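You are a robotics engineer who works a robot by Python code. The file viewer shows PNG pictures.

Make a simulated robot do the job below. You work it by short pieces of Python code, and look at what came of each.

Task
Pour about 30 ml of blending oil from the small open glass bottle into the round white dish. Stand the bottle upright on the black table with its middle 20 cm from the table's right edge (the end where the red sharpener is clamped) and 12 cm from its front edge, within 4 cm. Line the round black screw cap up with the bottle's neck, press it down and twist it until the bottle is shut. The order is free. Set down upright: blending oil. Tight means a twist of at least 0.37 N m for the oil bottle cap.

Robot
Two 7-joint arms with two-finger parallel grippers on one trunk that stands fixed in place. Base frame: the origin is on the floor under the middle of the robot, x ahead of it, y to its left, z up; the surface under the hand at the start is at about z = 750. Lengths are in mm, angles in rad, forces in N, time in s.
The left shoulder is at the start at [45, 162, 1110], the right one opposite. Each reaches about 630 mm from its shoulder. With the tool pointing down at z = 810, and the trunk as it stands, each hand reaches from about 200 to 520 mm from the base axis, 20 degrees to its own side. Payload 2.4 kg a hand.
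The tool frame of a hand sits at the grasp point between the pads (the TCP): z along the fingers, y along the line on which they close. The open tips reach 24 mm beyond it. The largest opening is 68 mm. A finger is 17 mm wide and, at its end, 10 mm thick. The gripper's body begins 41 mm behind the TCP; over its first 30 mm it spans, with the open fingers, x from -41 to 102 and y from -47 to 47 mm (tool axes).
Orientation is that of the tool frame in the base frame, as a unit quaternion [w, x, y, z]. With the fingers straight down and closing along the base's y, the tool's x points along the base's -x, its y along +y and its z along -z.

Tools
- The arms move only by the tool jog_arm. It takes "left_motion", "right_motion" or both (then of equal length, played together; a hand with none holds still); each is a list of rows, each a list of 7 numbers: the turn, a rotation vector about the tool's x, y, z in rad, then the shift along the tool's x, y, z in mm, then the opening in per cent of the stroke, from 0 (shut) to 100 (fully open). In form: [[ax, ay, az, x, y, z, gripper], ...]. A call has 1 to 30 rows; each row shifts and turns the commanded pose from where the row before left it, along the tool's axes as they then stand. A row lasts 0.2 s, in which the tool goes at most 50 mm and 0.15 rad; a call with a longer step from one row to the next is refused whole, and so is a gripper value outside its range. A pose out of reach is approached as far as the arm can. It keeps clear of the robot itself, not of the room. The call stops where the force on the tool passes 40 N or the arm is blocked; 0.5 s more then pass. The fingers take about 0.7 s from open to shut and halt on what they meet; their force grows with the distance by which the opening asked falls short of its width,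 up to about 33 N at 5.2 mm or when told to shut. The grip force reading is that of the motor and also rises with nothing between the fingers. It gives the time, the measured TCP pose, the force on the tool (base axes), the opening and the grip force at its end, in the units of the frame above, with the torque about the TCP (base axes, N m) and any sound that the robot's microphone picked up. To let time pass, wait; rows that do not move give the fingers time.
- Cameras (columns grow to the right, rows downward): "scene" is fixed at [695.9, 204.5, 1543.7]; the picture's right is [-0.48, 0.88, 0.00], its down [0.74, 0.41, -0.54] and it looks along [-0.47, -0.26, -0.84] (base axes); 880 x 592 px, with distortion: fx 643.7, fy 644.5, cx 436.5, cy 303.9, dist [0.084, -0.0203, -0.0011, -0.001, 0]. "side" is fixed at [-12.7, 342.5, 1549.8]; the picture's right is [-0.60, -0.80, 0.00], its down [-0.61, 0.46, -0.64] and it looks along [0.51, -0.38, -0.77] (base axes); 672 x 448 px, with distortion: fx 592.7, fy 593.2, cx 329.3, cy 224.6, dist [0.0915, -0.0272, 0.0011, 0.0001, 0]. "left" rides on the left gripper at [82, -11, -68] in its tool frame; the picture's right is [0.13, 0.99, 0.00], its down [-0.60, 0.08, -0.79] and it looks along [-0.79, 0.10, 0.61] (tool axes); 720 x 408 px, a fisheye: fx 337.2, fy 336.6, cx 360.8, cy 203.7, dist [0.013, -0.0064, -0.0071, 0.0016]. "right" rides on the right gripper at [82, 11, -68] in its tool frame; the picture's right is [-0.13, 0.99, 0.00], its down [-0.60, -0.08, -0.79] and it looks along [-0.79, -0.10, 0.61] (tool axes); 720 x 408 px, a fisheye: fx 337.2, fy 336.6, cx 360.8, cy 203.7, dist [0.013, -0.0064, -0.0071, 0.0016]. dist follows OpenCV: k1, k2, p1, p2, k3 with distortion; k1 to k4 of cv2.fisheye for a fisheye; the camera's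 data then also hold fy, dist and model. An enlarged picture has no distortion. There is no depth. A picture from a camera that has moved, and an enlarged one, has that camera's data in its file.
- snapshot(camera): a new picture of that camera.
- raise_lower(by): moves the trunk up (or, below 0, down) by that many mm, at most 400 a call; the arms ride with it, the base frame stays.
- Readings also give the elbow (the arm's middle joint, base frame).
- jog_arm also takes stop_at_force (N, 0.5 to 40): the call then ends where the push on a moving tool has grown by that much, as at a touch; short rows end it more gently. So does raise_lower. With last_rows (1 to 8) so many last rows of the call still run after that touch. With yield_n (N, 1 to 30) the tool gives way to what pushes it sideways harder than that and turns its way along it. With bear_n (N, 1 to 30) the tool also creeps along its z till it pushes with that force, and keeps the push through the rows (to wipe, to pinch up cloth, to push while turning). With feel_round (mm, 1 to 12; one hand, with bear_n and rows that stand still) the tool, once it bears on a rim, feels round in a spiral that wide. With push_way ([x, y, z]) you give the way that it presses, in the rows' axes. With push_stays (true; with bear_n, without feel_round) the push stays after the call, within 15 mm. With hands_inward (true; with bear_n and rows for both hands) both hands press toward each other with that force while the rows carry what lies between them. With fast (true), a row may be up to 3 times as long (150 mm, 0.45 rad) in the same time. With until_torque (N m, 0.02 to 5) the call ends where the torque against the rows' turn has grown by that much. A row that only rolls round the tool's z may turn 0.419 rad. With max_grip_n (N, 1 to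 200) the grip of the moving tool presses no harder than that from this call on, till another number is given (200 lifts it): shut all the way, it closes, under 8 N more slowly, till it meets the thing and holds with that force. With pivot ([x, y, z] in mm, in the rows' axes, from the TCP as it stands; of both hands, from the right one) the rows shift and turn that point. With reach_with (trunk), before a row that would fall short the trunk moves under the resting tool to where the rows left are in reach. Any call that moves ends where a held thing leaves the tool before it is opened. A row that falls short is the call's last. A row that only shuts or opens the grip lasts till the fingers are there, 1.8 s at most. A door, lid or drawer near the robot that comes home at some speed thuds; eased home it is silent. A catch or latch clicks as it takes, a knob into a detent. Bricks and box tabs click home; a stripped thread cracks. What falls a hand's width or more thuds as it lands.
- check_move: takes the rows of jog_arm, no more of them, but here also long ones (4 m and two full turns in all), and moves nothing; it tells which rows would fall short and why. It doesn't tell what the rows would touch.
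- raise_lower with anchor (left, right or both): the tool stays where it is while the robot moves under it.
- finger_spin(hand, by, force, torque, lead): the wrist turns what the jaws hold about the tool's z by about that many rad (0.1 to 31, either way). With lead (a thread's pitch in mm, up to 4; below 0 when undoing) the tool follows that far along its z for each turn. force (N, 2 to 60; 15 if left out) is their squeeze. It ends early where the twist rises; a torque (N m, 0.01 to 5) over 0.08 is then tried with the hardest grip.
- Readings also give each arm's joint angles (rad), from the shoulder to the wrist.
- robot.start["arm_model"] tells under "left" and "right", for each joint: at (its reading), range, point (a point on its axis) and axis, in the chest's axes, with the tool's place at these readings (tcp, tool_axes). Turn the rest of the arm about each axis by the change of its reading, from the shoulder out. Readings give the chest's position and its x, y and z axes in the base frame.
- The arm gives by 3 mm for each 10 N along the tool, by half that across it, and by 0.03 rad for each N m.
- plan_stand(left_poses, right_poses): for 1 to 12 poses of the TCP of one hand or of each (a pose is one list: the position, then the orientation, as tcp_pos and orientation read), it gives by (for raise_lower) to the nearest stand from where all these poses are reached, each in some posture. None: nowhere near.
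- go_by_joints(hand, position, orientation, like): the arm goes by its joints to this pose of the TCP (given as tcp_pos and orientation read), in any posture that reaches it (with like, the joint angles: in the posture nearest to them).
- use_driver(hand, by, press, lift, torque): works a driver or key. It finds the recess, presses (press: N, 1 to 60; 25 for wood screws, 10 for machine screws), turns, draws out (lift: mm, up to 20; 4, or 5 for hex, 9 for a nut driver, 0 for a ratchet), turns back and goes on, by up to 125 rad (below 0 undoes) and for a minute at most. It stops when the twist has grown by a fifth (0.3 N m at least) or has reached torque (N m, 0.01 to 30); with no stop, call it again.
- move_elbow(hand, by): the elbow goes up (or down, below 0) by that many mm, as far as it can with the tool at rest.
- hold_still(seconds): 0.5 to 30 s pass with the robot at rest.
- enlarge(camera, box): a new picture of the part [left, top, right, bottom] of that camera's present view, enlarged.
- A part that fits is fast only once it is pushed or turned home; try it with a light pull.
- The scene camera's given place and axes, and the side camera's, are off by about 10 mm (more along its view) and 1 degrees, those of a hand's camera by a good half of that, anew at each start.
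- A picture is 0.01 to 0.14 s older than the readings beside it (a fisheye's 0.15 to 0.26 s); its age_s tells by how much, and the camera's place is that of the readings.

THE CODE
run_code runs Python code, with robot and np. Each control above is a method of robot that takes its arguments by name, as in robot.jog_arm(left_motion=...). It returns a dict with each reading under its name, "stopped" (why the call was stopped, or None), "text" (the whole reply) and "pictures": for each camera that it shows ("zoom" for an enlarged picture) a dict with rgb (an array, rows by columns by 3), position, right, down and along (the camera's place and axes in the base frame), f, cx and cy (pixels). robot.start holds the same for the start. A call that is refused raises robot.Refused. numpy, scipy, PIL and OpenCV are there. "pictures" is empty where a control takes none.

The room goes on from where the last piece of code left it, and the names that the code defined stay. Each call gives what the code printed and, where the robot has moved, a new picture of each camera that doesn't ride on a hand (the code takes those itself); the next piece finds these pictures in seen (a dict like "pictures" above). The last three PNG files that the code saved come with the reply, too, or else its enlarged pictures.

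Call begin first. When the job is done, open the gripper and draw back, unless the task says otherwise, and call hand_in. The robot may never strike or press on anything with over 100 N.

Request:
begin()

```text
The code runs in /workdir/runs/start0.
clock: 0.0
left_tcp_pos: [359.1, 205.5, 1091.1]
left_orientation: [0.0, -0.001, 1.0, 0.0]
left_force: [-0.7, 0.3, 0.4]
left_ft_torque: [-0.01, 0.01, 0.02]
left_grip_width: 67.9
left_grasp_force: 0.1
left_joint angles: [1.923, 0.913, -1.297, 1.695, 1.799, -2.012, 0.855]
left_elbow: [204.5, 337.0, 1160.9]
right_tcp_pos: [410.4, -102.4, 1087.1]
right_orientation: [0.001, 0.0, 1.0, 0.0]
right_force: [-0.1, 0.5, -0.5]
right_ft_torque: [0.01, 0.05, 0.01]
right_grip_width: 67.9
right_grasp_force: 0.0
right_joint angles: [1.85, 0.459, -1.229, 1.342, -1.504, 2.014, -2.215]
right_elbow: [263.3, -247.4, 1161.4]
trunk travel left (down, up): [-325.0, 524.0]
chest position: [31.1, 0.2, 1112.5]
chest axes: [[0.9945, -0.0003, -0.105], [0.0002, 1.0, -0.0008], [0.105, 0.0007, 0.9945]]
at 0 s; pictures: scene, side
```

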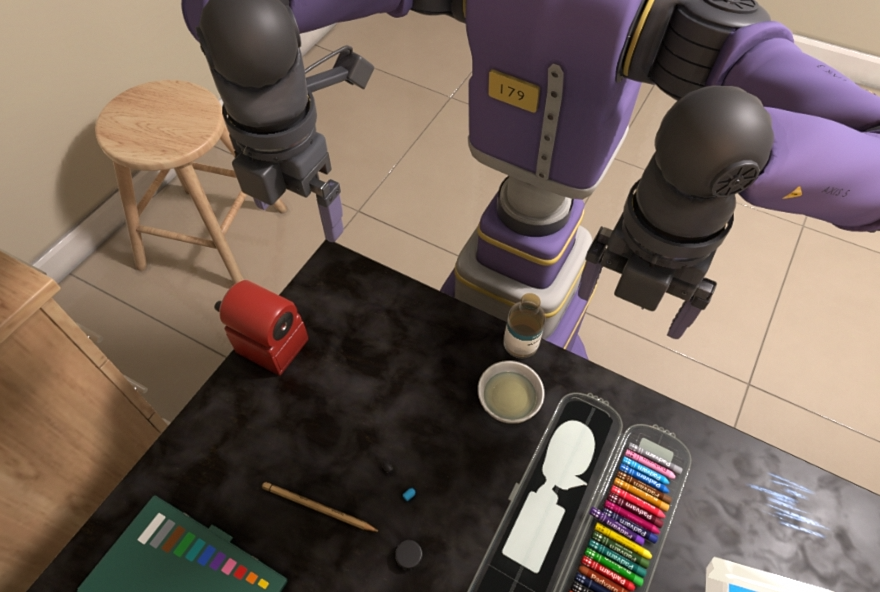

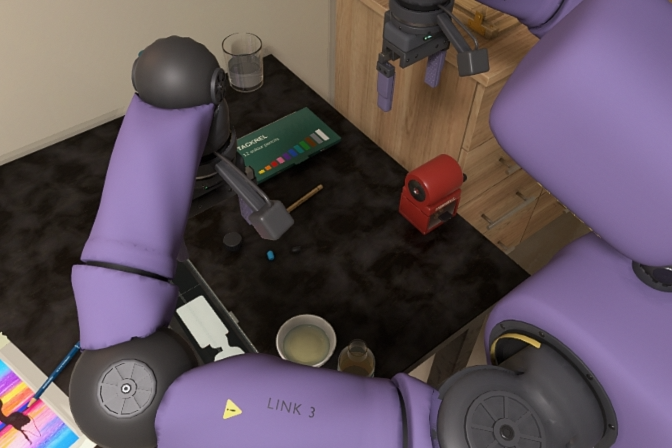

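```python
import numpy as np, cv2
from PIL import Image
print(robot.start.keys())
print(robot.start['arm_model'])
def save(p,name): Image.fromarray(p['rgb']).save(name)
for c,p in robot.start['pictures'].items(): print(c,{k:v for k,v in p.items() if k!='rgb'})
r=robot.enlarge(camera='scene',box=[450,280,600,430]); save(r['pictures']['zoom'],'z1.png')
print({k:v for k,v in r['pictures']['zoom'].items() if k!='rgb'})
L=robot.snapshot(camera='left'); R=robot.snapshot(camera='right')
save(L['pictures']['left'],'l.png'); save(R['pictures']['right'],'r.png')
print(L['text']); print({k:v for k,v in L['pictures']['left'].items() if k!='rgb'})
```

```text
dict_keys(['stopped', 'text', 'clock', 'left_tcp_pos', 'left_orientation', 'left_force', 'left_ft_torque', 'left_grip_width', 'left_grasp_force', 'left_joint angles', 'left_elbow', 'right_tcp_pos', 'right_orientation', 'right_force', 'right_ft_torque', 'right_grip_width', 'right_grasp_force', 'right_joint angles', 'right_elbow', 'trunk travel left (down, up)', 'chest position', 'chest axes', 'pictures', 'arm_model'])
{'left': {'at': [1.923, 0.91351, -1.29661, 1.69489, 1.79891, -2.01254, 0.85556], 'range': [[-1.15192, 2.96706], [-0.40143, 2.56563], [-2.56563, 2.56563], [0.03491, 2.51327], [-2.86234, 2.86234], [-2.00713, 2.00713], [-3.00197, 3.00197]], 'point': [[13.9, 100.2, 0.0], [13.9, 161.4, 0.0], [55.0, 218.2, 15.4], [167.0, 335.3, 64.9], [222.3, 305.8, 106.8], [303.9, 203.4, 180.3], [309.9, 203.4, 125.6]], 'axis': [[0.0001, -1.0, -0.0008], [-0.35, -0.0007, 0.9367], [-0.5723, -0.7915, -0.2145], [0.5377, -0.1647, -0.8269], [-0.5436, 0.682, -0.4893], [-0.7494, -0.6569, -0.083], [-0.1093, -0.0008, 0.994]], 'slides': [False, False, False, False, False, False, False], 'tcp': [322.1, 203.5, 15.2], 'tool_axes': [[-0.994, -0.0015, -0.1093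], [-0.0015, 1.0, 0.0006], [0.1093, 0.0008, -0.994]]}, 'right': {'at': [1.8504, 0.45832, -1.22801, 1.34216, -1.50395, 2.01428, -2.2157], 'range': [[-1.15192, 2.96706], [-0.40143, 2.56563], [-2.56563, 2.56563], [0.03491, 2.51327], [-2.86234, 2.86234], [-2.00713, 2.00713], [-3.00197, 3.00197]], 'point': [[13.9, -102.0, -0.2], [13.9, -163.1, -0.2], [75.7, -194.9, 17.8], [227.8, -246.9, 71.6], [282.7, -212.2, 109.7], [356.7, -103.7, 182.7], [362.7, -103.8, 128.0]], 'axis': [[0.0001, -1.0, -0.0008], [0.2812, 0.0008, -0.9596], [0.8606, -0.4426, 0.2519], [-0.4076, -0.3021, 0.8617], [0.4924, 0.722, 0.486], [-0.7945, 0.6009, -0.0876], [0.1096, 0.0, -0.994]], 'slides': [False, False, False, False, False, False, False], 'tcp': [374.9, -103.8, 17.7], 'tool_axes': [[-0.994, -0.0003, -0.1096], [-0.0003, 1.0, 0.0], [0.1096, 0.0, -0.994]]}}
scene {'position': array([ 695.9,  204.5, 1543.7]), 'right': array([-0.4819,  0.8762,  0.    ]), 'down': array([ 0.7385,  0.4061, -0.5381]), 'along': array([-0.4715, -0.2593, -0.8429]), 'f': 643.7, 'cx': 436.5, 'cy': 303.9, 'fy': 644.5, 'dist': array([ 0.084 , -0.0203, -0.0011, -0.001 ,  0.    ]), 'model': 'radial', 'age_s': 0.027}
right {'position': array([ 328.5,  -91.3, 1155.8]), 'right': array([ 0.128 ,  0.9917, -0.0017]), 'down': array([ 0.6051, -0.0768,  0.7924]), 'along': array([ 0.7858, -0.1025, -0.6099]), 'f': 337.2, 'cx': 360.8, 'cy': 203.7, 'fy': 336.6, 'dist': array([ 0.013 , -0.0064, -0.0071,  0.0016]), 'model': 'fisheye', 'age_s': 0.179}
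left {'position': array([ 277.1,  193.7, 1158.1]), 'right': array([-1.311e-01,  9.914e-01, -3.000e-04]), 'down': array([0.605 , 0.0802, 0.7922]), 'along': array([ 0.7854,  0.1036, -0.6103]), 'f': 337.2, 'cx': 360.8, 'cy': 203.7, 'fy': 336.6, 'dist': array([ 0.013 , -0.0064, -0.0071,  0.0016]), 'model': 'fisheye', 'age_s': 0.215}
side {'position': array([ -12.7,  342.5, 1549.8]), 'right': array([-0.5986, -0.8011,  0.    ]), 'down': array([-0.6142,  0.4589, -0.642 ]), 'along': array([ 0.5143, -0.3843, -0.7667]), 'f': 592.7, 'cx': 329.3, 'cy': 224.6, 'fy': 593.2, 'dist': array([ 0.0915, -0.0272,  0.0011,  0.0001,  0.    ]), 'model': 'radial', 'age_s': 0.021}
{'position': array([ 695.9,  204.5, 1543.7]), 'right': array([-0.4819,  0.8762,  0.    ]), 'down': array([ 0.7385,  0.4061, -0.5381]), 'along': array([-0.4715, -0.2593, -0.8429]), 'f': 2525.7, 'cx': 94.2, 'cy': 93.6, 'age_s': 0.027}
taken
{'position': array([ 277.1,  193.7, 1158.1]), 'right': array([-1.311e-01,  9.914e-01, -3.000e-04]), 'down': array([0.605 , 0.0802, 0.7922]), 'along': array([ 0.7854,  0.1036, -0.6103]), 'f': 337.2, 'cx': 360.8, 'cy': 203.7, 'fy': 336.6, 'dist': array([ 0.013 , -0.0064, -0.0071,  0.0016]), 'model': 'fisheye', 'age_s': 0.215}
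at 0 s; pictures: z1.png, l.png, r.png
```

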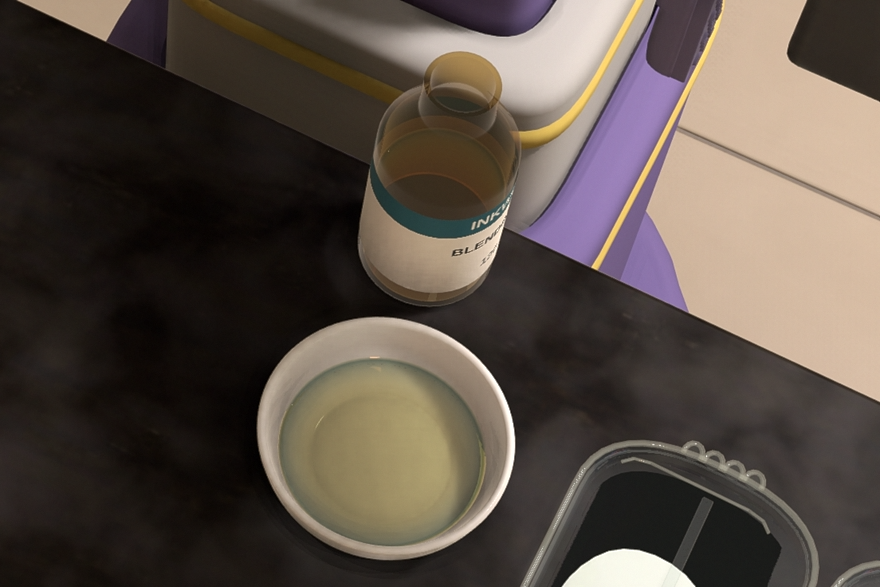

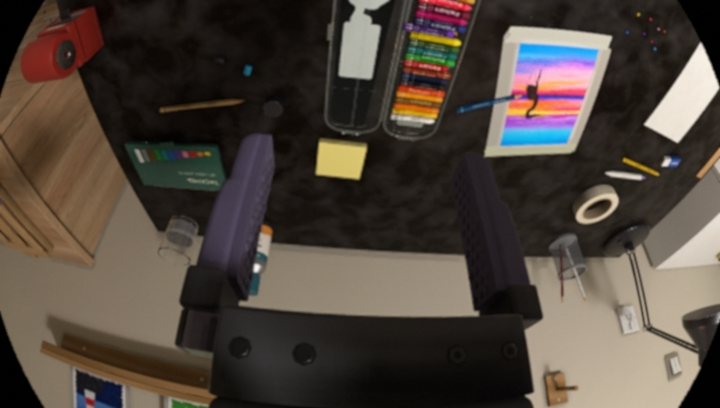

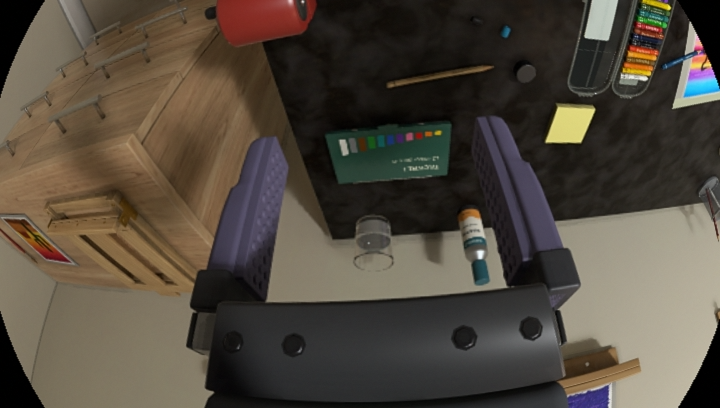

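```python
from scipy.spatial.transform import Rotation as Rot
np.set_printoptions(precision=2,suppress=True)
def ray(p,u,v):
    K=np.array([[p['f'],0,p['cx']],[0,p.get('fy',p['f']),p['cy']],[0,0,1.]])
    pt=np.array([[[u,v]]],float)
    m=p.get('model')
    if m=='fisheye': n=cv2.fisheye.undistortPoints(pt,K,np.array(p['dist'],float).reshape(4,1))[0,0]
    elif m=='radial': n=cv2.undistortPoints(pt,K,np.array(p['dist'],float))[0,0]
    else: n=np.array([(u-p['cx'])/p['f'],(v-p['cy'])/p.get('fy',p['f'])])
    d=n[0]*np.array(p['right'])+n[1]*np.array(p['down'])+np.array(p['along'])
    return np.array(p['position'],float),d/np.linalg.norm(d)
def onz(p,u,v,z):
    o,d=ray(p,u,v); return o+d*(z-o[2])/d[2]
def proj(p,X):
    X=np.atleast_2d(np.array(X,float))-p['position']
    c=np.stack([X@p['right'],X@p['down'],X@p['along']],1)
    K=np.array([[p['f'],0,p['cx']],[0,p.get('fy',p['f']),p['cy']],[0,0,1.]])
    m=p.get('model')
    if m=='fisheye':
        r=np.hypot(c[:,0],c[:,1]); th=np.arctan2(r,c[:,2]); k=p['dist']
        td=th*(1+k[0]*th**2+k[1]*th**4+k[2]*th**6+k[3]*th**8)
        return np.stack([K[0,0]*td*c[:,0]/r+K[0,2],K[1,1]*td*c[:,1]/r+K[1,2]],1)
    dist=np.array(p['dist'],float) if m=='radial' else np.zeros(5)
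    return cv2.projectPoints(c,np.zeros(3),np.zeros(3),K,dist)[0][:,0]
def tri(*obs):
    A=np.zeros((3,3));b=np.zeros(3);rs=[]
    for p,u,v in obs:
        o,d=ray(p,u,v);M=np.eye(3)-np.outer(d,d);A+=M;b+=M@o;rs.append((o,M))
    X=np.linalg.solve(A,b)
    return X,[round(float(np.linalg.norm(M@(X-o))),1) for o,M in rs]
S0=robot.start['pictures']['scene'];D0=robot.start['pictures']['side'];L0=L['pictures']['left'];R0=R['pictures']['right'];Z1=r['pictures']['zoom']
print('blue',tri((S0,409,494),(D0,270,255),(L0,248,70),(R0,506,32)))
print('cap',tri((S0,408,553),(D0,232,238),(L0,272,108),(R0,526,73)))
print('pencil tip',tri((S0,378,530),(L0,245,101),(R0,495,68)))
print('pencil end',tri((S0,264,486),(D0,322,187),(L0,161,109),(R0,388,85)))
print('corner',tri((S0,329,240),(D0,531,274)))
print('mouth',tri((Z1,463,82),(D0,357,347)))
print('dish',tri((Z1,386,437),(D0,306,339)))
for u,v in [(329,240),(450,297),(600,368),(879,494),(170,428),(40,578)]: print(onz(S0,u,v,750))
print(onz(Z1,428,255,750))
a=robot.enlarge(camera='side',box=[260,290,410,400]); save(a['pictures']['zoom'],'z1.png'); Zs=a['pictures']['zoom']
a=robot.enlarge(camera='scene',box=[350,450,470,590]); save(a['pictures']['zoom'],'z2.png'); Zc=a['pictures']['zoom']
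a=robot.enlarge(camera='scene',box=[485,285,565,365]); save(a['pictures']['zoom'],'z3.png'); Zb=a['pictures']['zoom']
```

```text
blue (array([511.79,  69.27, 765.82]), [3.2, 6.4, 3.1, 7.3])
cap (array([570.6 , 103.17, 774.17]), [3.6, 8.7, 3.0, 8.2])
pencil tip (array([564.56,  59.59, 761.47]), [4.7, 3.5, 3.8])
pencil end (array([586.93, -89.2 , 762.21]), [3.4, 7.6, 5.1, 7.1])
corner (array([ 237.38, -238.64,  768.2 ]), [5.3, 5.3])
mouth (array([259.37,  96.72, 871.55]), [1.2, 1.2])
dish (array([345.07, 118.51, 791.58]), [1.6, 1.6])
[ 229.33 -242.88  750.  ]
[231.79 -28.04 750.  ]
[235.21 206.57 750.  ]
[233.23 553.53 750.  ]
[ 582.28 -248.21  750.  ]
[ 783.19 -252.25  750.  ]
[254.4   98.15 750.  ]
at 0 s; pictures: z1.png, z2.png, z3.png
```

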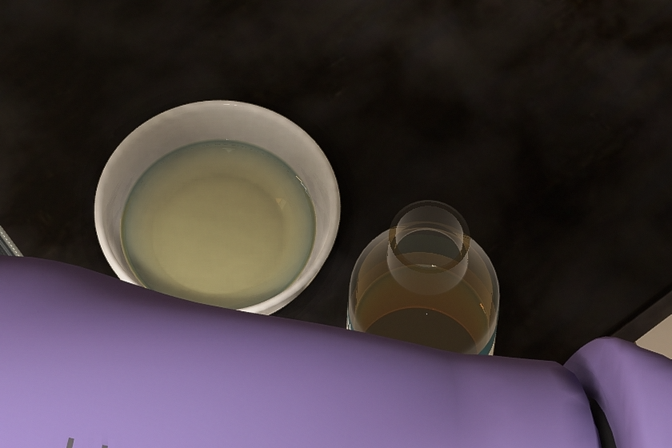

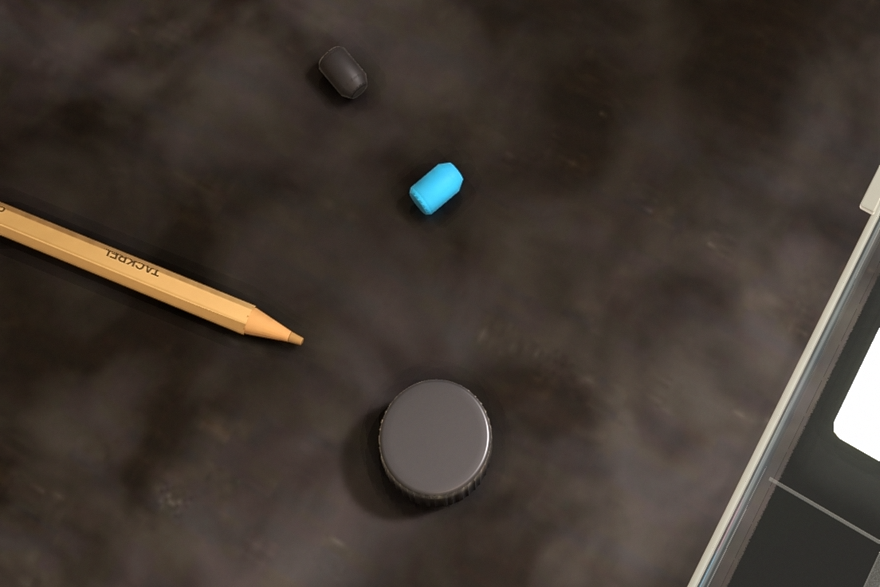

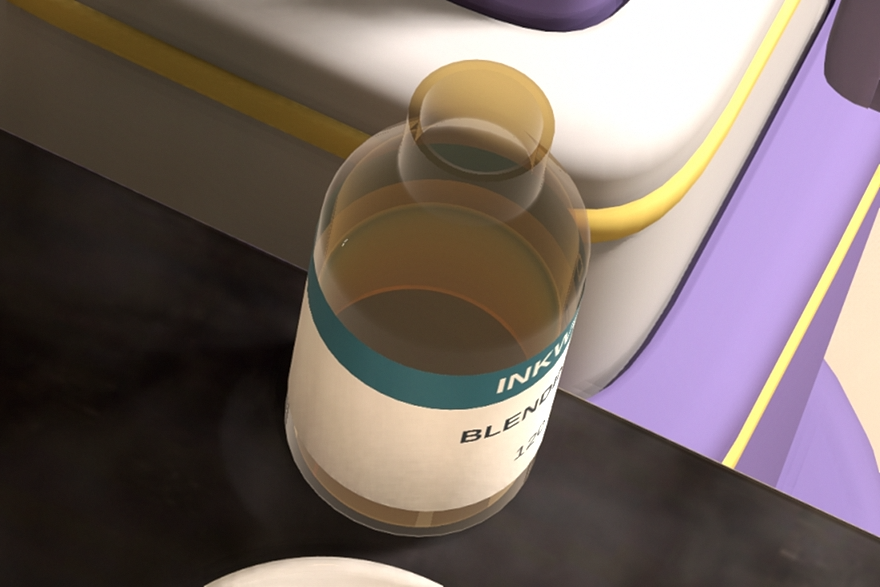

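```python
def q2R(q): return Rot.from_quat([q[1],q[2],q[3],q[0]]).as_matrix()
def R2q(R):
    q=Rot.from_matrix(R).as_quat(); return [float(q[3]),float(q[0]),float(q[1]),float(q[2])]
def Rzx(z,x):
    z=np.array(z,float);z/=np.linalg.norm(z);x=np.array(x,float);x-=z*(x@z);x/=np.linalg.norm(x)
    return np.stack([x,np.cross(z,x),z],1)
ST={'r':robot.start,'grip':{'left':100,'right':100}}
def upd(r):
    if 'left_tcp_pos' in r: ST['r']=r
    return r
def pose(h): r=ST['r']; return np.array(r[h+'_tcp_pos'],float),q2R(r[h+'_orientation'])
def rows_to(p0,R0,p1,R1,g,step=30,astep=0.12,n=None):
    rv=Rot.from_matrix(R0.T@R1).as_rotvec()
    if n is None: n=max(1,int(np.ceil(max(np.linalg.norm(p1-p0)/step,np.linalg.norm(rv)/astep))))
    rows=[];R=R0.copy();dR=Rot.from_rotvec(rv/n).as_matrix()
    for i in range(n):
        rows.append([*map(float,rv/n),*map(float,R.T@((p1-p0)/n)),float(g)]);R=R@dR
    return rows
def show(h,r=None):
    r=r or ST['r'];p,R=np.array(r[h+'_tcp_pos']),q2R(r[h+'_orientation'])
    print(h,'t',r['clock'],'p',p,'z',np.round(R[:,2],3).tolist(),'x',np.round(R[:,0],3).tolist(),'F',r[h+'_force'],'T',r[h+'_ft_torque'],'w',r[h+'_grip_width'],'gf',r[h+'_grasp_force'],'q',r[h+'_joint angles'],'elb',r[h+'_elbow'],'stop',r['stopped'])
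def move(h,p=None,R=None,g=None,step=30,astep=0.12,n=None,quiet=False,**kw):
    p0,R0=pose(h)
    p=p0 if p is None else np.array(p,float); R=R0 if R is None else R
    if g is not None: ST['grip'][h]=g
    rows=rows_to(p0,R0,p,R,ST['grip'][h],step,astep,n)
    for i in range(0,len(rows),30):
        r=upd(robot.jog_arm(**{h+'_motion':rows[i:i+30]},**kw))
        if r['stopped']: break
    if not quiet: show(h)
    return r
def chk(h,p,R):
    p0,R0=pose(h); rows=rows_to(p0,R0,np.array(p,float),R,ST['grip'][h],100,0.4)
    r=robot.check_move(**{h+'_motion':rows}); print(r['text']); return r
def P7(p,R): return [*map(float,p),*R2q(R)]
for ang in (90,70,50,110):
    a=np.radians(ang); Rg=Rzx([np.cos(a),np.sin(a),0],[0,0,1])
    print(ang,robot.plan_stand(right_poses=[P7([259,97,820],Rg),P7([357,-40,820],Rg)])['text'])
    chk('right',[259,97,820],Rg)
Rd=Rzx([0,0,-1],[-1,0,0])
print(robot.plan_stand(left_poses=[P7([570,103,785],Rd),P7([357,-40,880],Rd)])['text'])
```

```text
90 by: -100.0
every row is in reach
70 by: -100.0
every row is in reach
50 by: 0.0
every row is in reach
110 by: -200.0
every row is in reach
by: None
at 0 s; pictures: scene, side
```

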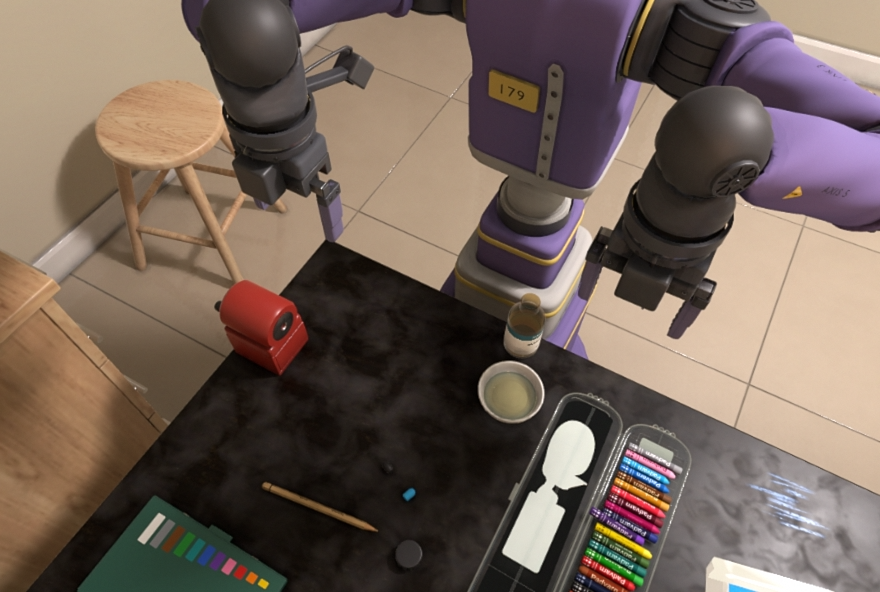

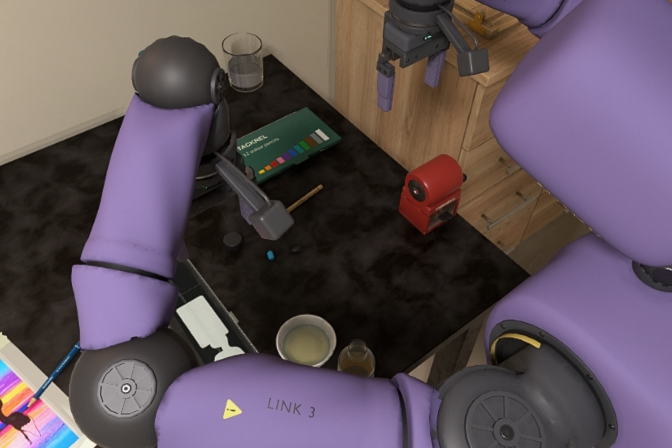

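```python
def Rdown(yaw=0,lean=0):
    # yaw: direction (deg) the camera looks toward; lean: tips lean outward by deg
    a=np.radians(yaw);l=np.radians(lean);f=np.array([np.cos(a),np.sin(a),0])
    return Rzx(f*np.sin(l)+np.array([0,0,-1])*np.cos(l),-f)
for h in ('left','right'):
  for yaw in (0,):
    for lean in (0,10,20):
        print(h,yaw,lean,robot.plan_stand(**{h+'_poses':[P7([570,103,785],Rdown(yaw,lean))]})['text'])
for yaw in (0,-45,-90,45):
    print(yaw,robot.plan_stand(left_poses=[P7([357,-40,880],Rdown(yaw))])['text'])
chk('left',[570,103,785],Rd)
chk('left',[357,-40,880],Rd)
```

```text
left 0 0 by: None
left 0 10 by: None
left 0 20 by: -300.0
right 0 0 by: None
right 0 10 by: None
right 0 20 by: None
0 by: -100.0
-45 by: -100.0
-90 by: -100.0
45 by: -100.0
left hand would fall short: row 3, 4 (row 3: the arm is stretched; short by 22.0 mm and 0.0 rad; no clear posture reaches the last pose from here; with reach_with the robot looks for a place from which the rows are in reach)
every row is in reach
at 0 s; pictures: scene, side
```

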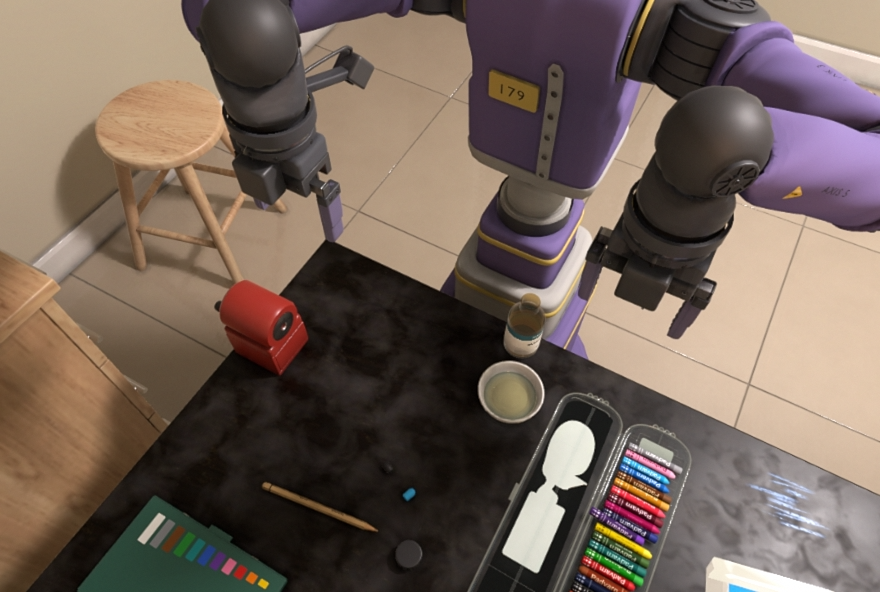

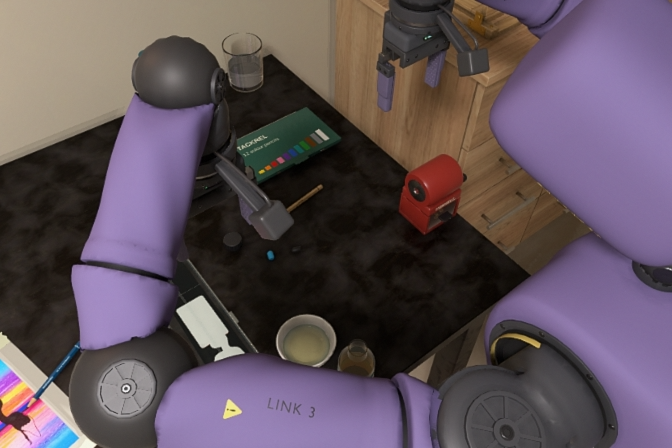

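```python
PICS={}
def snap(cam,name=None,scale=1):
    r=robot.snapshot(camera=cam);p=r['pictures'][cam]
    p['tcp']=pose(cam) if cam in('left','right') else None
    if name:
        PICS[name]=p
        im=Image.fromarray(p['rgb'])
        if scale!=1: im=im.resize((int(im.width*scale),int(im.height*scale)),Image.LANCZOS)
        im.save(name+'.png')
    return p
def zoom(cam,box,name):
    r=robot.enlarge(camera=cam,box=[int(round(b)) for b in box]);p=r['pictures']['zoom'];p['cam']=cam
    p['tcp']=pose(cam) if cam in('left','right') else None
    PICS[name]=p;save(p,name+'.png');return p
move('right',[370,-60,950],Rdown(0),g=0)
snap('right','r1')
move('right',[370,-60,830],Rdown(0),step=20)
snap('right','r2')
```

```text
right t 2.2 p [369.  -60.4 949.6] z [-0.002, -0.006, -1.0] x [-1.0, 0.002, 0.002] F [0.6, 0.0, 0.6] T [0.01, 0.01, -0.02] w 0.1 gf 25.8 q [1.674, 0.525, -1.555, 1.754, -1.569, 1.592, -1.913] elb [263.3, -261.0, 1112.3] stop None
right t 3.8 p [371.  -57.9 829.7] z [-0.002, 0.002, -1.0] x [-1.0, -0.004, 0.002] F [0.1, -0.6, 0.2] T [-0.01, -0.01, 0.02] w 0.1 gf 25.8 q [1.421, 0.473, -1.691, 1.618, -1.81, 1.346, -1.958] elb [257.9, -248.1, 1051.8] stop None
at 4 s; pictures: scene, side, r1.png, r2.png
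```

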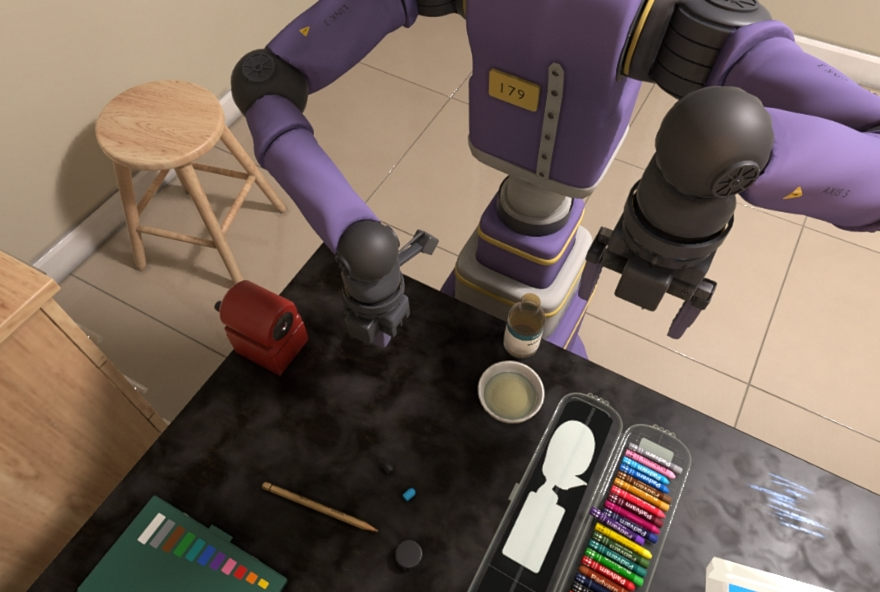

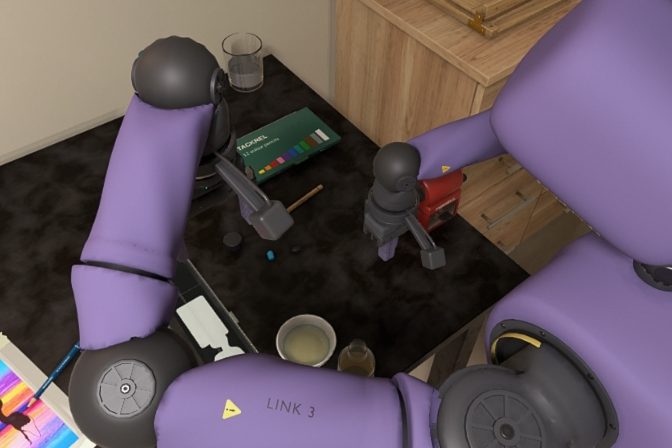

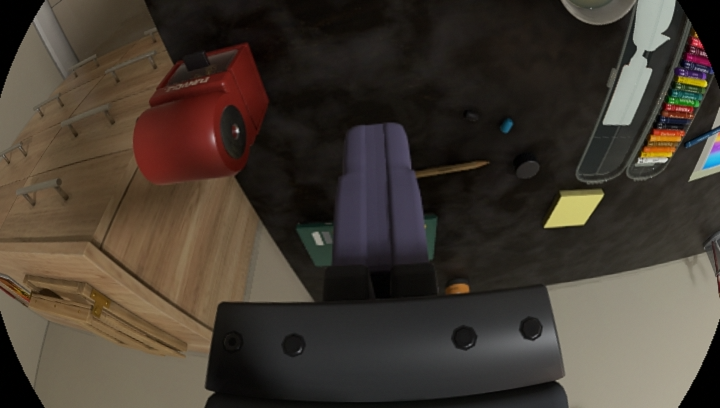

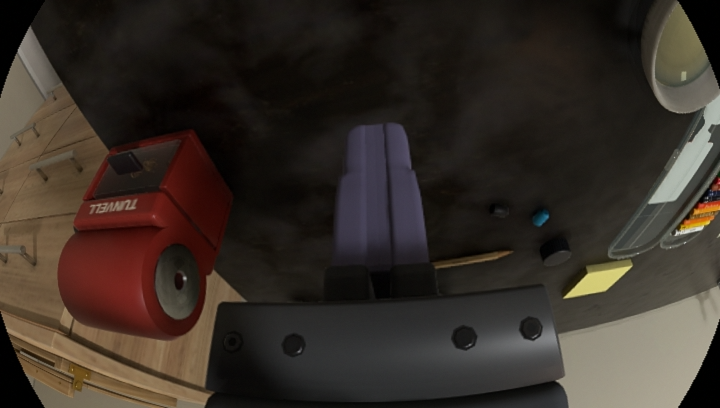

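```python
r=move('right',[370,-60,800],Rdown(0),step=15)
r=move('right',[370,-60,765],Rdown(0),step=1.5,stop_at_force=3)
print(r['text'])
r=upd(robot.hold_still(seconds=1)); show('right')
zt=zoom('scene',[340,320,440,420],'touch_s'); zt2=zoom('side',[330,230,430,330],'touch_d'); TOUCH=pose('right')
snap('right','r3')
move('right',[370,-60,900],Rdown(0))
```

```text
right t 4.7 p [367.6 -61.5 800.5] z [-0.002, 0.002, -1.0] x [-1.0, -0.004, 0.002] F [-0.4, 0.1, 0.2] T [-0.01, -0.01, 0.02] w 0.1 gf 25.5 q [1.36, 0.461, -1.721, 1.564, -1.859, 1.283, -1.977] elb [256.6, -244.2, 1039.1] stop None
right t 9.3 p [371.9 -60.2 774.8] z [-0.002, 0.002, -1.0] x [-1.0, -0.004, 0.002] F [-0.1, -0.2, -0.5] T [0.01, 0.01, 0.03] w 0.1 gf 26.5 q [1.3, 0.421, -1.742, 1.461, -1.89, 1.22, -2.016] elb [256.7, -237.7, 1023.0] stop stopped in row 21 (right hand): the force on the tool changed by as much as was asked; the commanded pose now lies on the row's line, as far along as the tool got
clock: 9.3
left_tcp_pos: [358.8, 205.7, 1091.1]
left_orientation: [0.0, -0.001, 1.0, -0.001]
left_force: [0.4, -0.2, 1.1]
left_ft_torque: [0.0, 0.0, 0.02]
left_grip_width: 67.9
left_grasp_force: 0.0
left_joint angles: [1.913, 0.913, -1.292, 1.696, 1.796, -2.012, 0.855]
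left_elbow: [204.5, 337.0, 1160.9]
right_tcp_pos: [371.9, -60.2, 774.8]
right_orientation: [-0.001, -0.002, 1.0, 0.001]
right_force: [-0.1, -0.2, -0.5]
right_ft_torque: [0.01, 0.01, 0.03]
right_grip_width: 0.1
right_grasp_force: 26.5
right_joint angles: [1.3, 0.421, -1.742, 1.461, -1.89, 1.22, -2.016]
right_elbow: [256.7, -237.7, 1023.0]
right joints allow a turn about the tool's z of: [5.585, -1.047]
trunk travel left (down, up): [-326.0, 523.0]
chest position: [31.2, 1.9, 1114.0]
chest axes: [[0.9946, -0.0001, -0.1041], [0.0, 1.0, -0.001], [0.1041, 0.001, 0.9946]]
stopped in row 21 (right hand): the force on the tool changed by as much as was asked; the commanded pose now lies on the row's line, as far along as the tool got
right t 10.3 p [370.2 -60.6 773.9] z [-0.002, 0.002, -1.0] x [-1.0, -0.004, 0.002] F [-0.4, 0.1, 0.4] T [0.02, 0.0, -0.04] w 0.1 gf 26.1 q [1.3, 0.421, -1.744, 1.466, -1.892, 1.22, -2.011] elb [256.7, -237.7, 1023.0] stop None
right t 11.7 p [370.9 -60.1 900.9] z [0.0, 0.004, -1.0] x [-1.0, 0.008, 0.0] F [0.1, -0.3, 0.2] T [0.0, 0.01, -0.02] w 0.1 gf 26.1 q [1.559, 0.52, -1.6, 1.724, -1.682, 1.496, -1.925] elb [264.4, -260.3, 1087.6] stop None
at 12 s; pictures: scene, side, touch_s.png, touch_d.png, r3.png
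```

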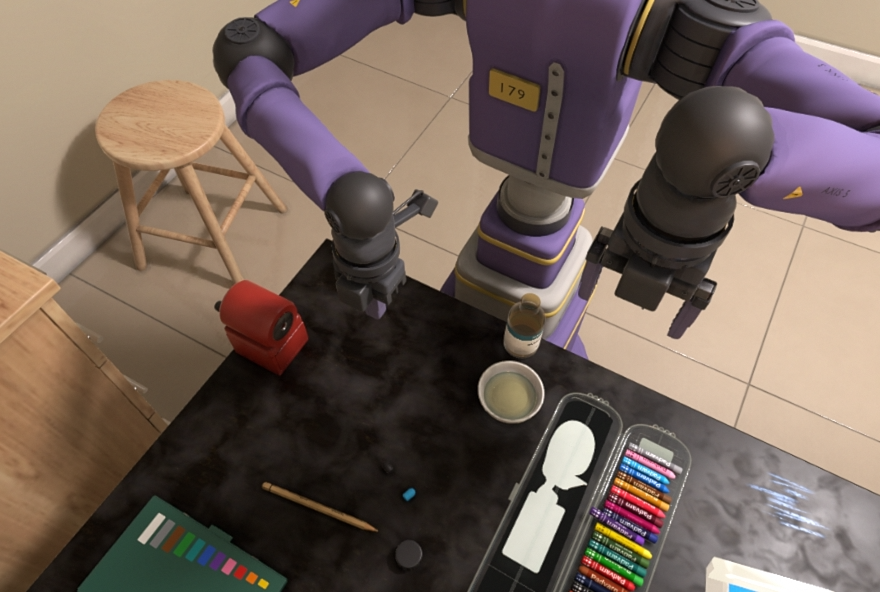

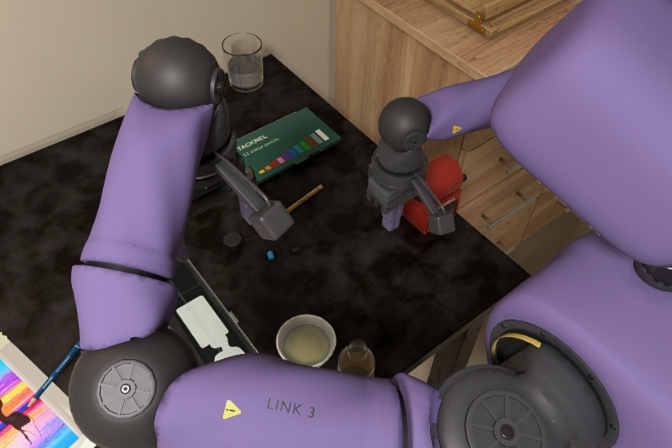

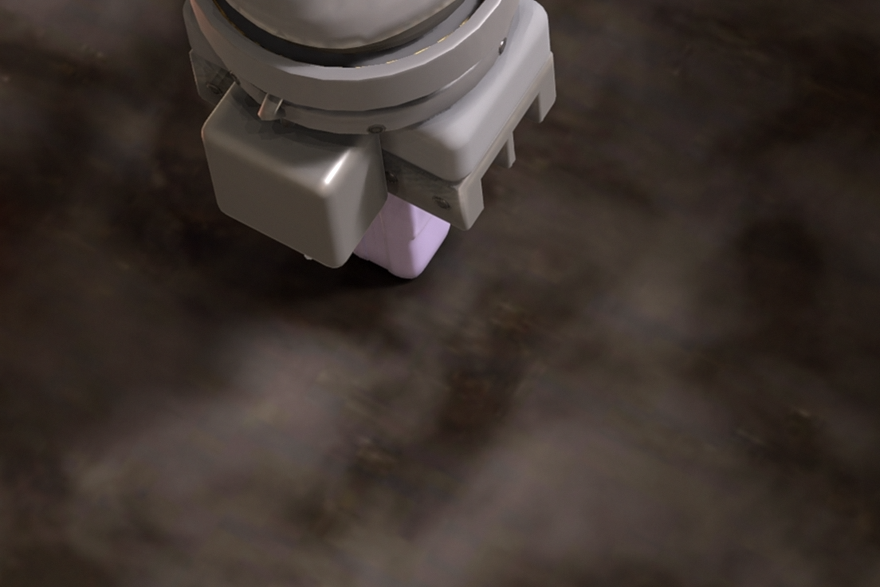

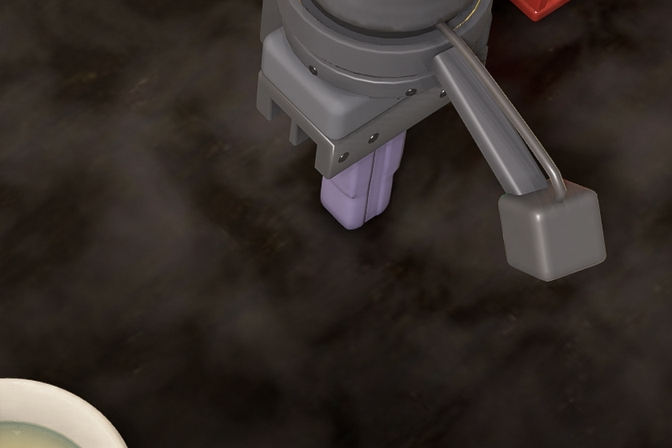

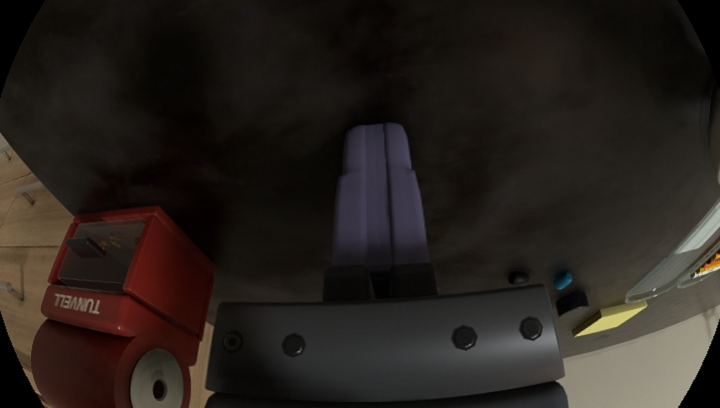

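```python
print('sharp front hole',tri((S0,284,322),(D0,416,190),(PICS['r1'],235,131),(PICS['r2'],180,281)))
print('sharp base corners',onz(S0,279,375,750),onz(S0,307,338,750),onz(S0,234,350,750))
print(proj(PICS['touch_s'],TOUCH[0]+[8,9,-24]),proj(PICS['touch_d'],TOUCH[0]+[-8,9,-24]))
CMD={h:pose(h) for h in('left','right')}
CMD['right']=(np.array([370.5,-60,900.5]),CMD['right'][1])
def move(h,p=None,R=None,g=None,step=30,astep=0.12,n=None,quiet=False,**kw):
    p0,R0=CMD[h]
    p=p0 if p is None else np.array(p,float); R=R0 if R is None else R
    if g is not None: ST['grip'][h]=g
    rows=rows_to(p0,R0,p,R,ST['grip'][h],step,astep,n)
    for i in range(0,len(rows),30):
        r=upd(robot.jog_arm(**{h+'_motion':rows[i:i+30]},**kw))
        if r['stopped']: break
    pm,Rm=pose(h)
    e=pm-p; ea=Rot.from_matrix(Rm@R.T).as_rotvec()
    if r['stopped'] or np.linalg.norm(e)>6 or np.linalg.norm(ea)>0.04 or 'bear_n' in kw:
        CMD[h]=(pm,Rm); print('resync',e,ea)
    else: CMD[h]=(p,R)
    if not quiet: show(h); print('   err',e,np.round(ea,3).tolist())
    return r
def Rside(az,pitch=0):
    a=np.radians(az);l=np.radians(pitch)
    return Rzx([np.cos(a)*np.cos(l),np.sin(a)*np.cos(l),-np.sin(l)],[0,0,1])
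move('right',[350,-40,980],Rdown(0),g=100)
chk('right',[270,-10,930],Rside(70))
```

```text
sharp front hole (array([ 425.31, -163.01,  840.95]), [6.2, 10.4, 5.3, 6.9])
sharp base corners [ 455.39 -171.93  750.  ] [ 389.83 -172.12  750.  ] [ 453.74 -249.14  750.  ]
[[407.7  284.21]] [[362.69 260.86]]
right t 12.7 p [350.  -37.6 980.5] z [0.004, -0.004, -1.0] x [-1.0, -0.0, -0.004] F [0.5, 0.1, 0.4] T [-0.02, 0.02, 0.01] w 67.7 gf 0.0 q [1.723, 0.469, -1.485, 1.813, -1.51, 1.667, -1.794] elb [269.2, -247.1, 1125.2] stop None
   err [0.  2.4 0.5] [-0.004, -0.004, 0.0]
every row is in reach
at 13 s; pictures: scene, side
```

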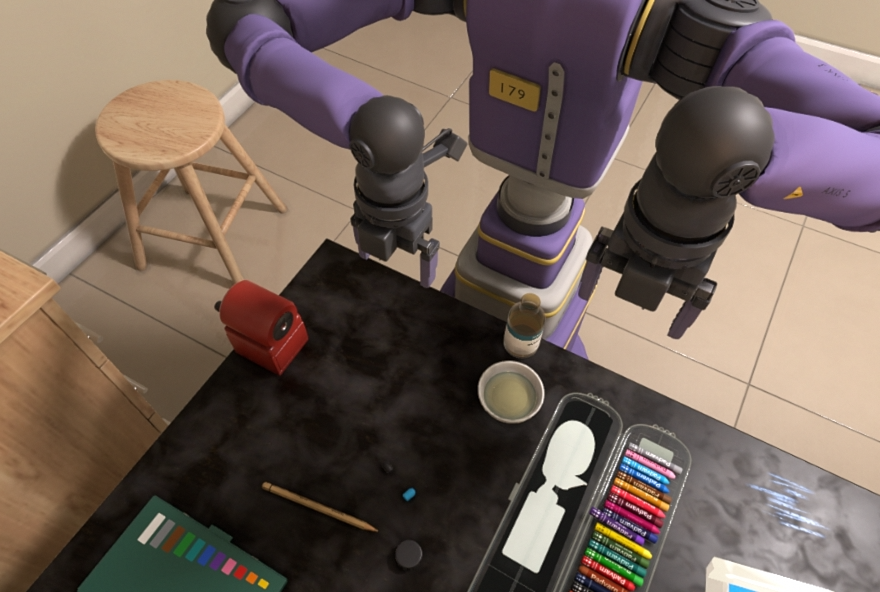

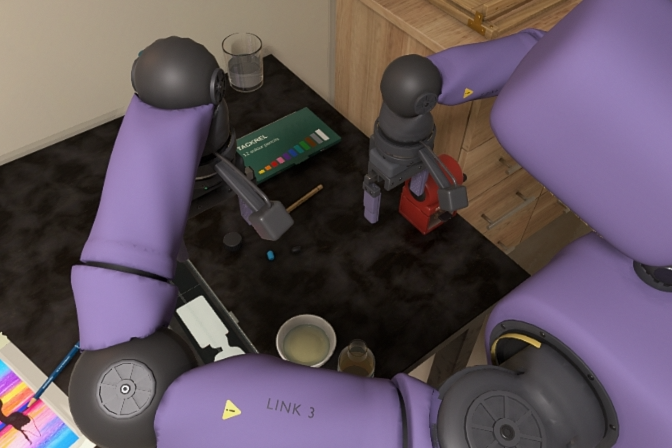

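```python
move('right',[330,0,960],Rside(70,45))
move('right',[290,10,920],Rside(70,0))
snap('right','r4',1.5)
```

```text
right t 16.4 p [330.3   1.7 958.9] z [0.244, 0.662, -0.709] x [0.244, 0.666, 0.705] F [0.1, -0.3, 0.1] T [0.04, -0.01, 0.0] w 67.7 gf 0.0 q [1.351, 0.826, -1.374, 2.241, -1.92, 0.901, 0.213] elb [215.2, -320.1, 1058.9] stop None
   err [ 0.3  1.7 -1.1] [-0.003, 0.0, -0.003]
right t 18.7 p [289.6  12.1 919.4] z [0.346, 0.938, -0.0] x [-0.005, 0.002, 1.0] F [-0.4, -0.8, 0.0] T [0.01, -0.02, -0.01] w 67.7 gf 0.1 q [0.674, 0.934, -1.344, 2.142, -2.4, -0.183, 0.014] elb [138.0, -338.6, 978.9] stop None
   err [-0.4  2.1 -0.6] [-0.002, -0.005, -0.004]
at 19 s; pictures: scene, side, r4.png
```

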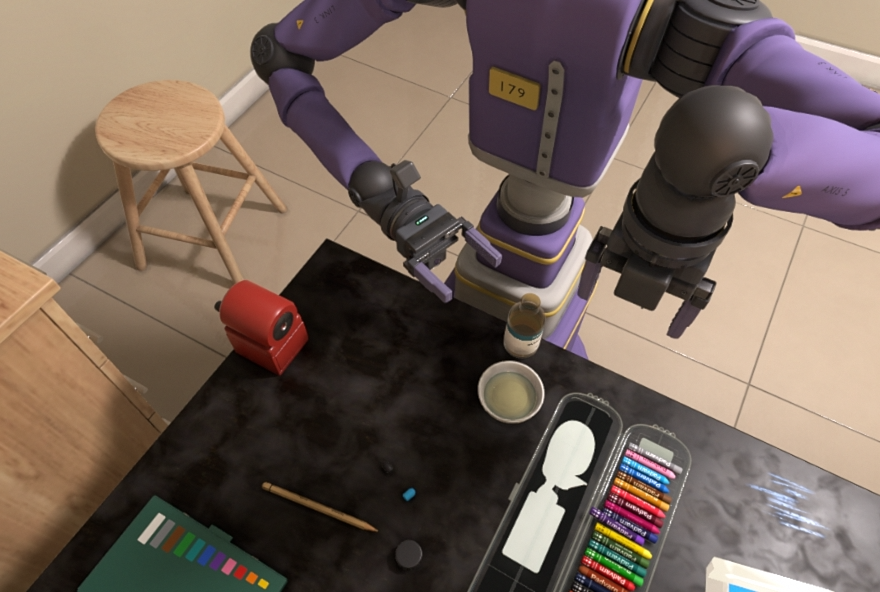

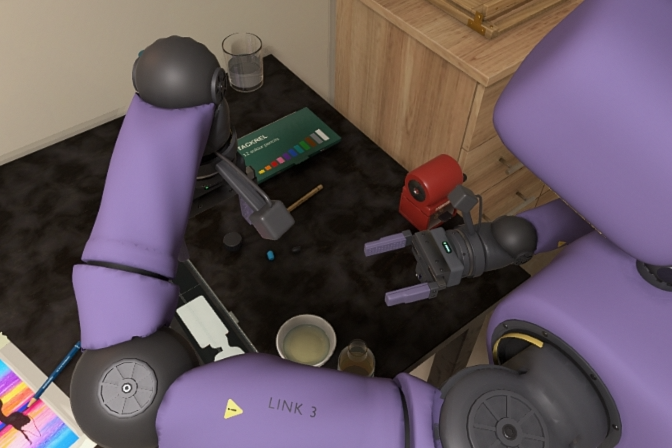

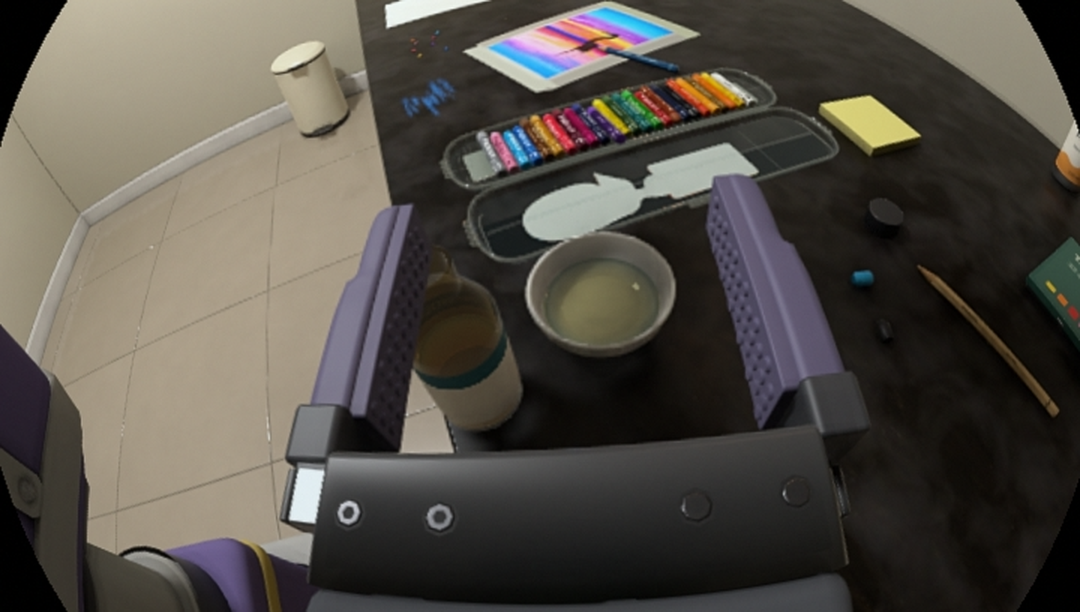

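```python
move('left',[380,280,1010],Rdown(0))
chk('left',[370,260,970],Rside(-70,45))
move('left',[370,260,970],Rside(-70,45))
snap('left','l2',1.5)
move('left',[350,240,920],Rside(-80,0))
snap('left','l3',1.5)
move('right',[250,0,860],Rside(75,0))
snap('right','r5',1.5)
```

```text
left t 20.6 p [ 377.3  278.4 1008.3] z [0.0, -0.002, -1.0] x [-1.0, -0.002, 0.0] F [1.1, 0.7, 0.6] T [0.03, 0.04, 0.01] w 67.9 gf 0.1 q [1.845, 1.108, -1.534, 1.623, 1.658, -1.756, 0.525] elb [172.2, 366.6, 1131.3] stop None
   err [-2.7 -1.6 -1.7] [-0.002, 0.0, 0.002]
every row is in reach
left t 24.5 p [369.2 259.2 970.4] z [0.236, -0.664, -0.71] x [0.24, -0.668, 0.705] F [0.1, 0.8, 0.0] T [0.0, -0.05, 0.0] w 67.9 gf 0.0 q [1.573, 1.428, -1.538, 1.667, 2.262, -1.121, 1.963] elb [107.3, 394.1, 1103.6] stop None
   err [-0.8 -0.8  0.4] [0.003, 0.003, -0.005]
left t 26.3 p [347.4 238.9 920. ] z [0.175, -0.985, -0.002] x [0.002, -0.002, 1.0] F [-0.3, -0.7, -1.3] T [0.04, 0.07, 0.03] w 67.9 gf 0.2 q [0.546, 1.129, -0.761, 1.229, 2.889, -1.433, 1.194] elb [114.8, 371.6, 1007.1] stop None
   err [-2.6 -1.1  0. ] [0.002, 0.002, 0.002]
right t 28.0 p [248.1   0.  860. ] z [0.256, 0.967, -0.001] x [-0.004, 0.002, 1.0] F [0.2, 0.6, 0.5] T [0.04, -0.02, 0.04] w 67.7 gf 0.0 q [0.696, 0.934, -1.616, 1.976, -2.548, -0.456, 0.028] elb [136.3, -341.0, 974.5] stop None
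   err [-1.9  0.   0. ] [-0.003, -0.004, 0.003]
at 28 s; pictures: scene, side, l2.png, l3.png, r5.png
```

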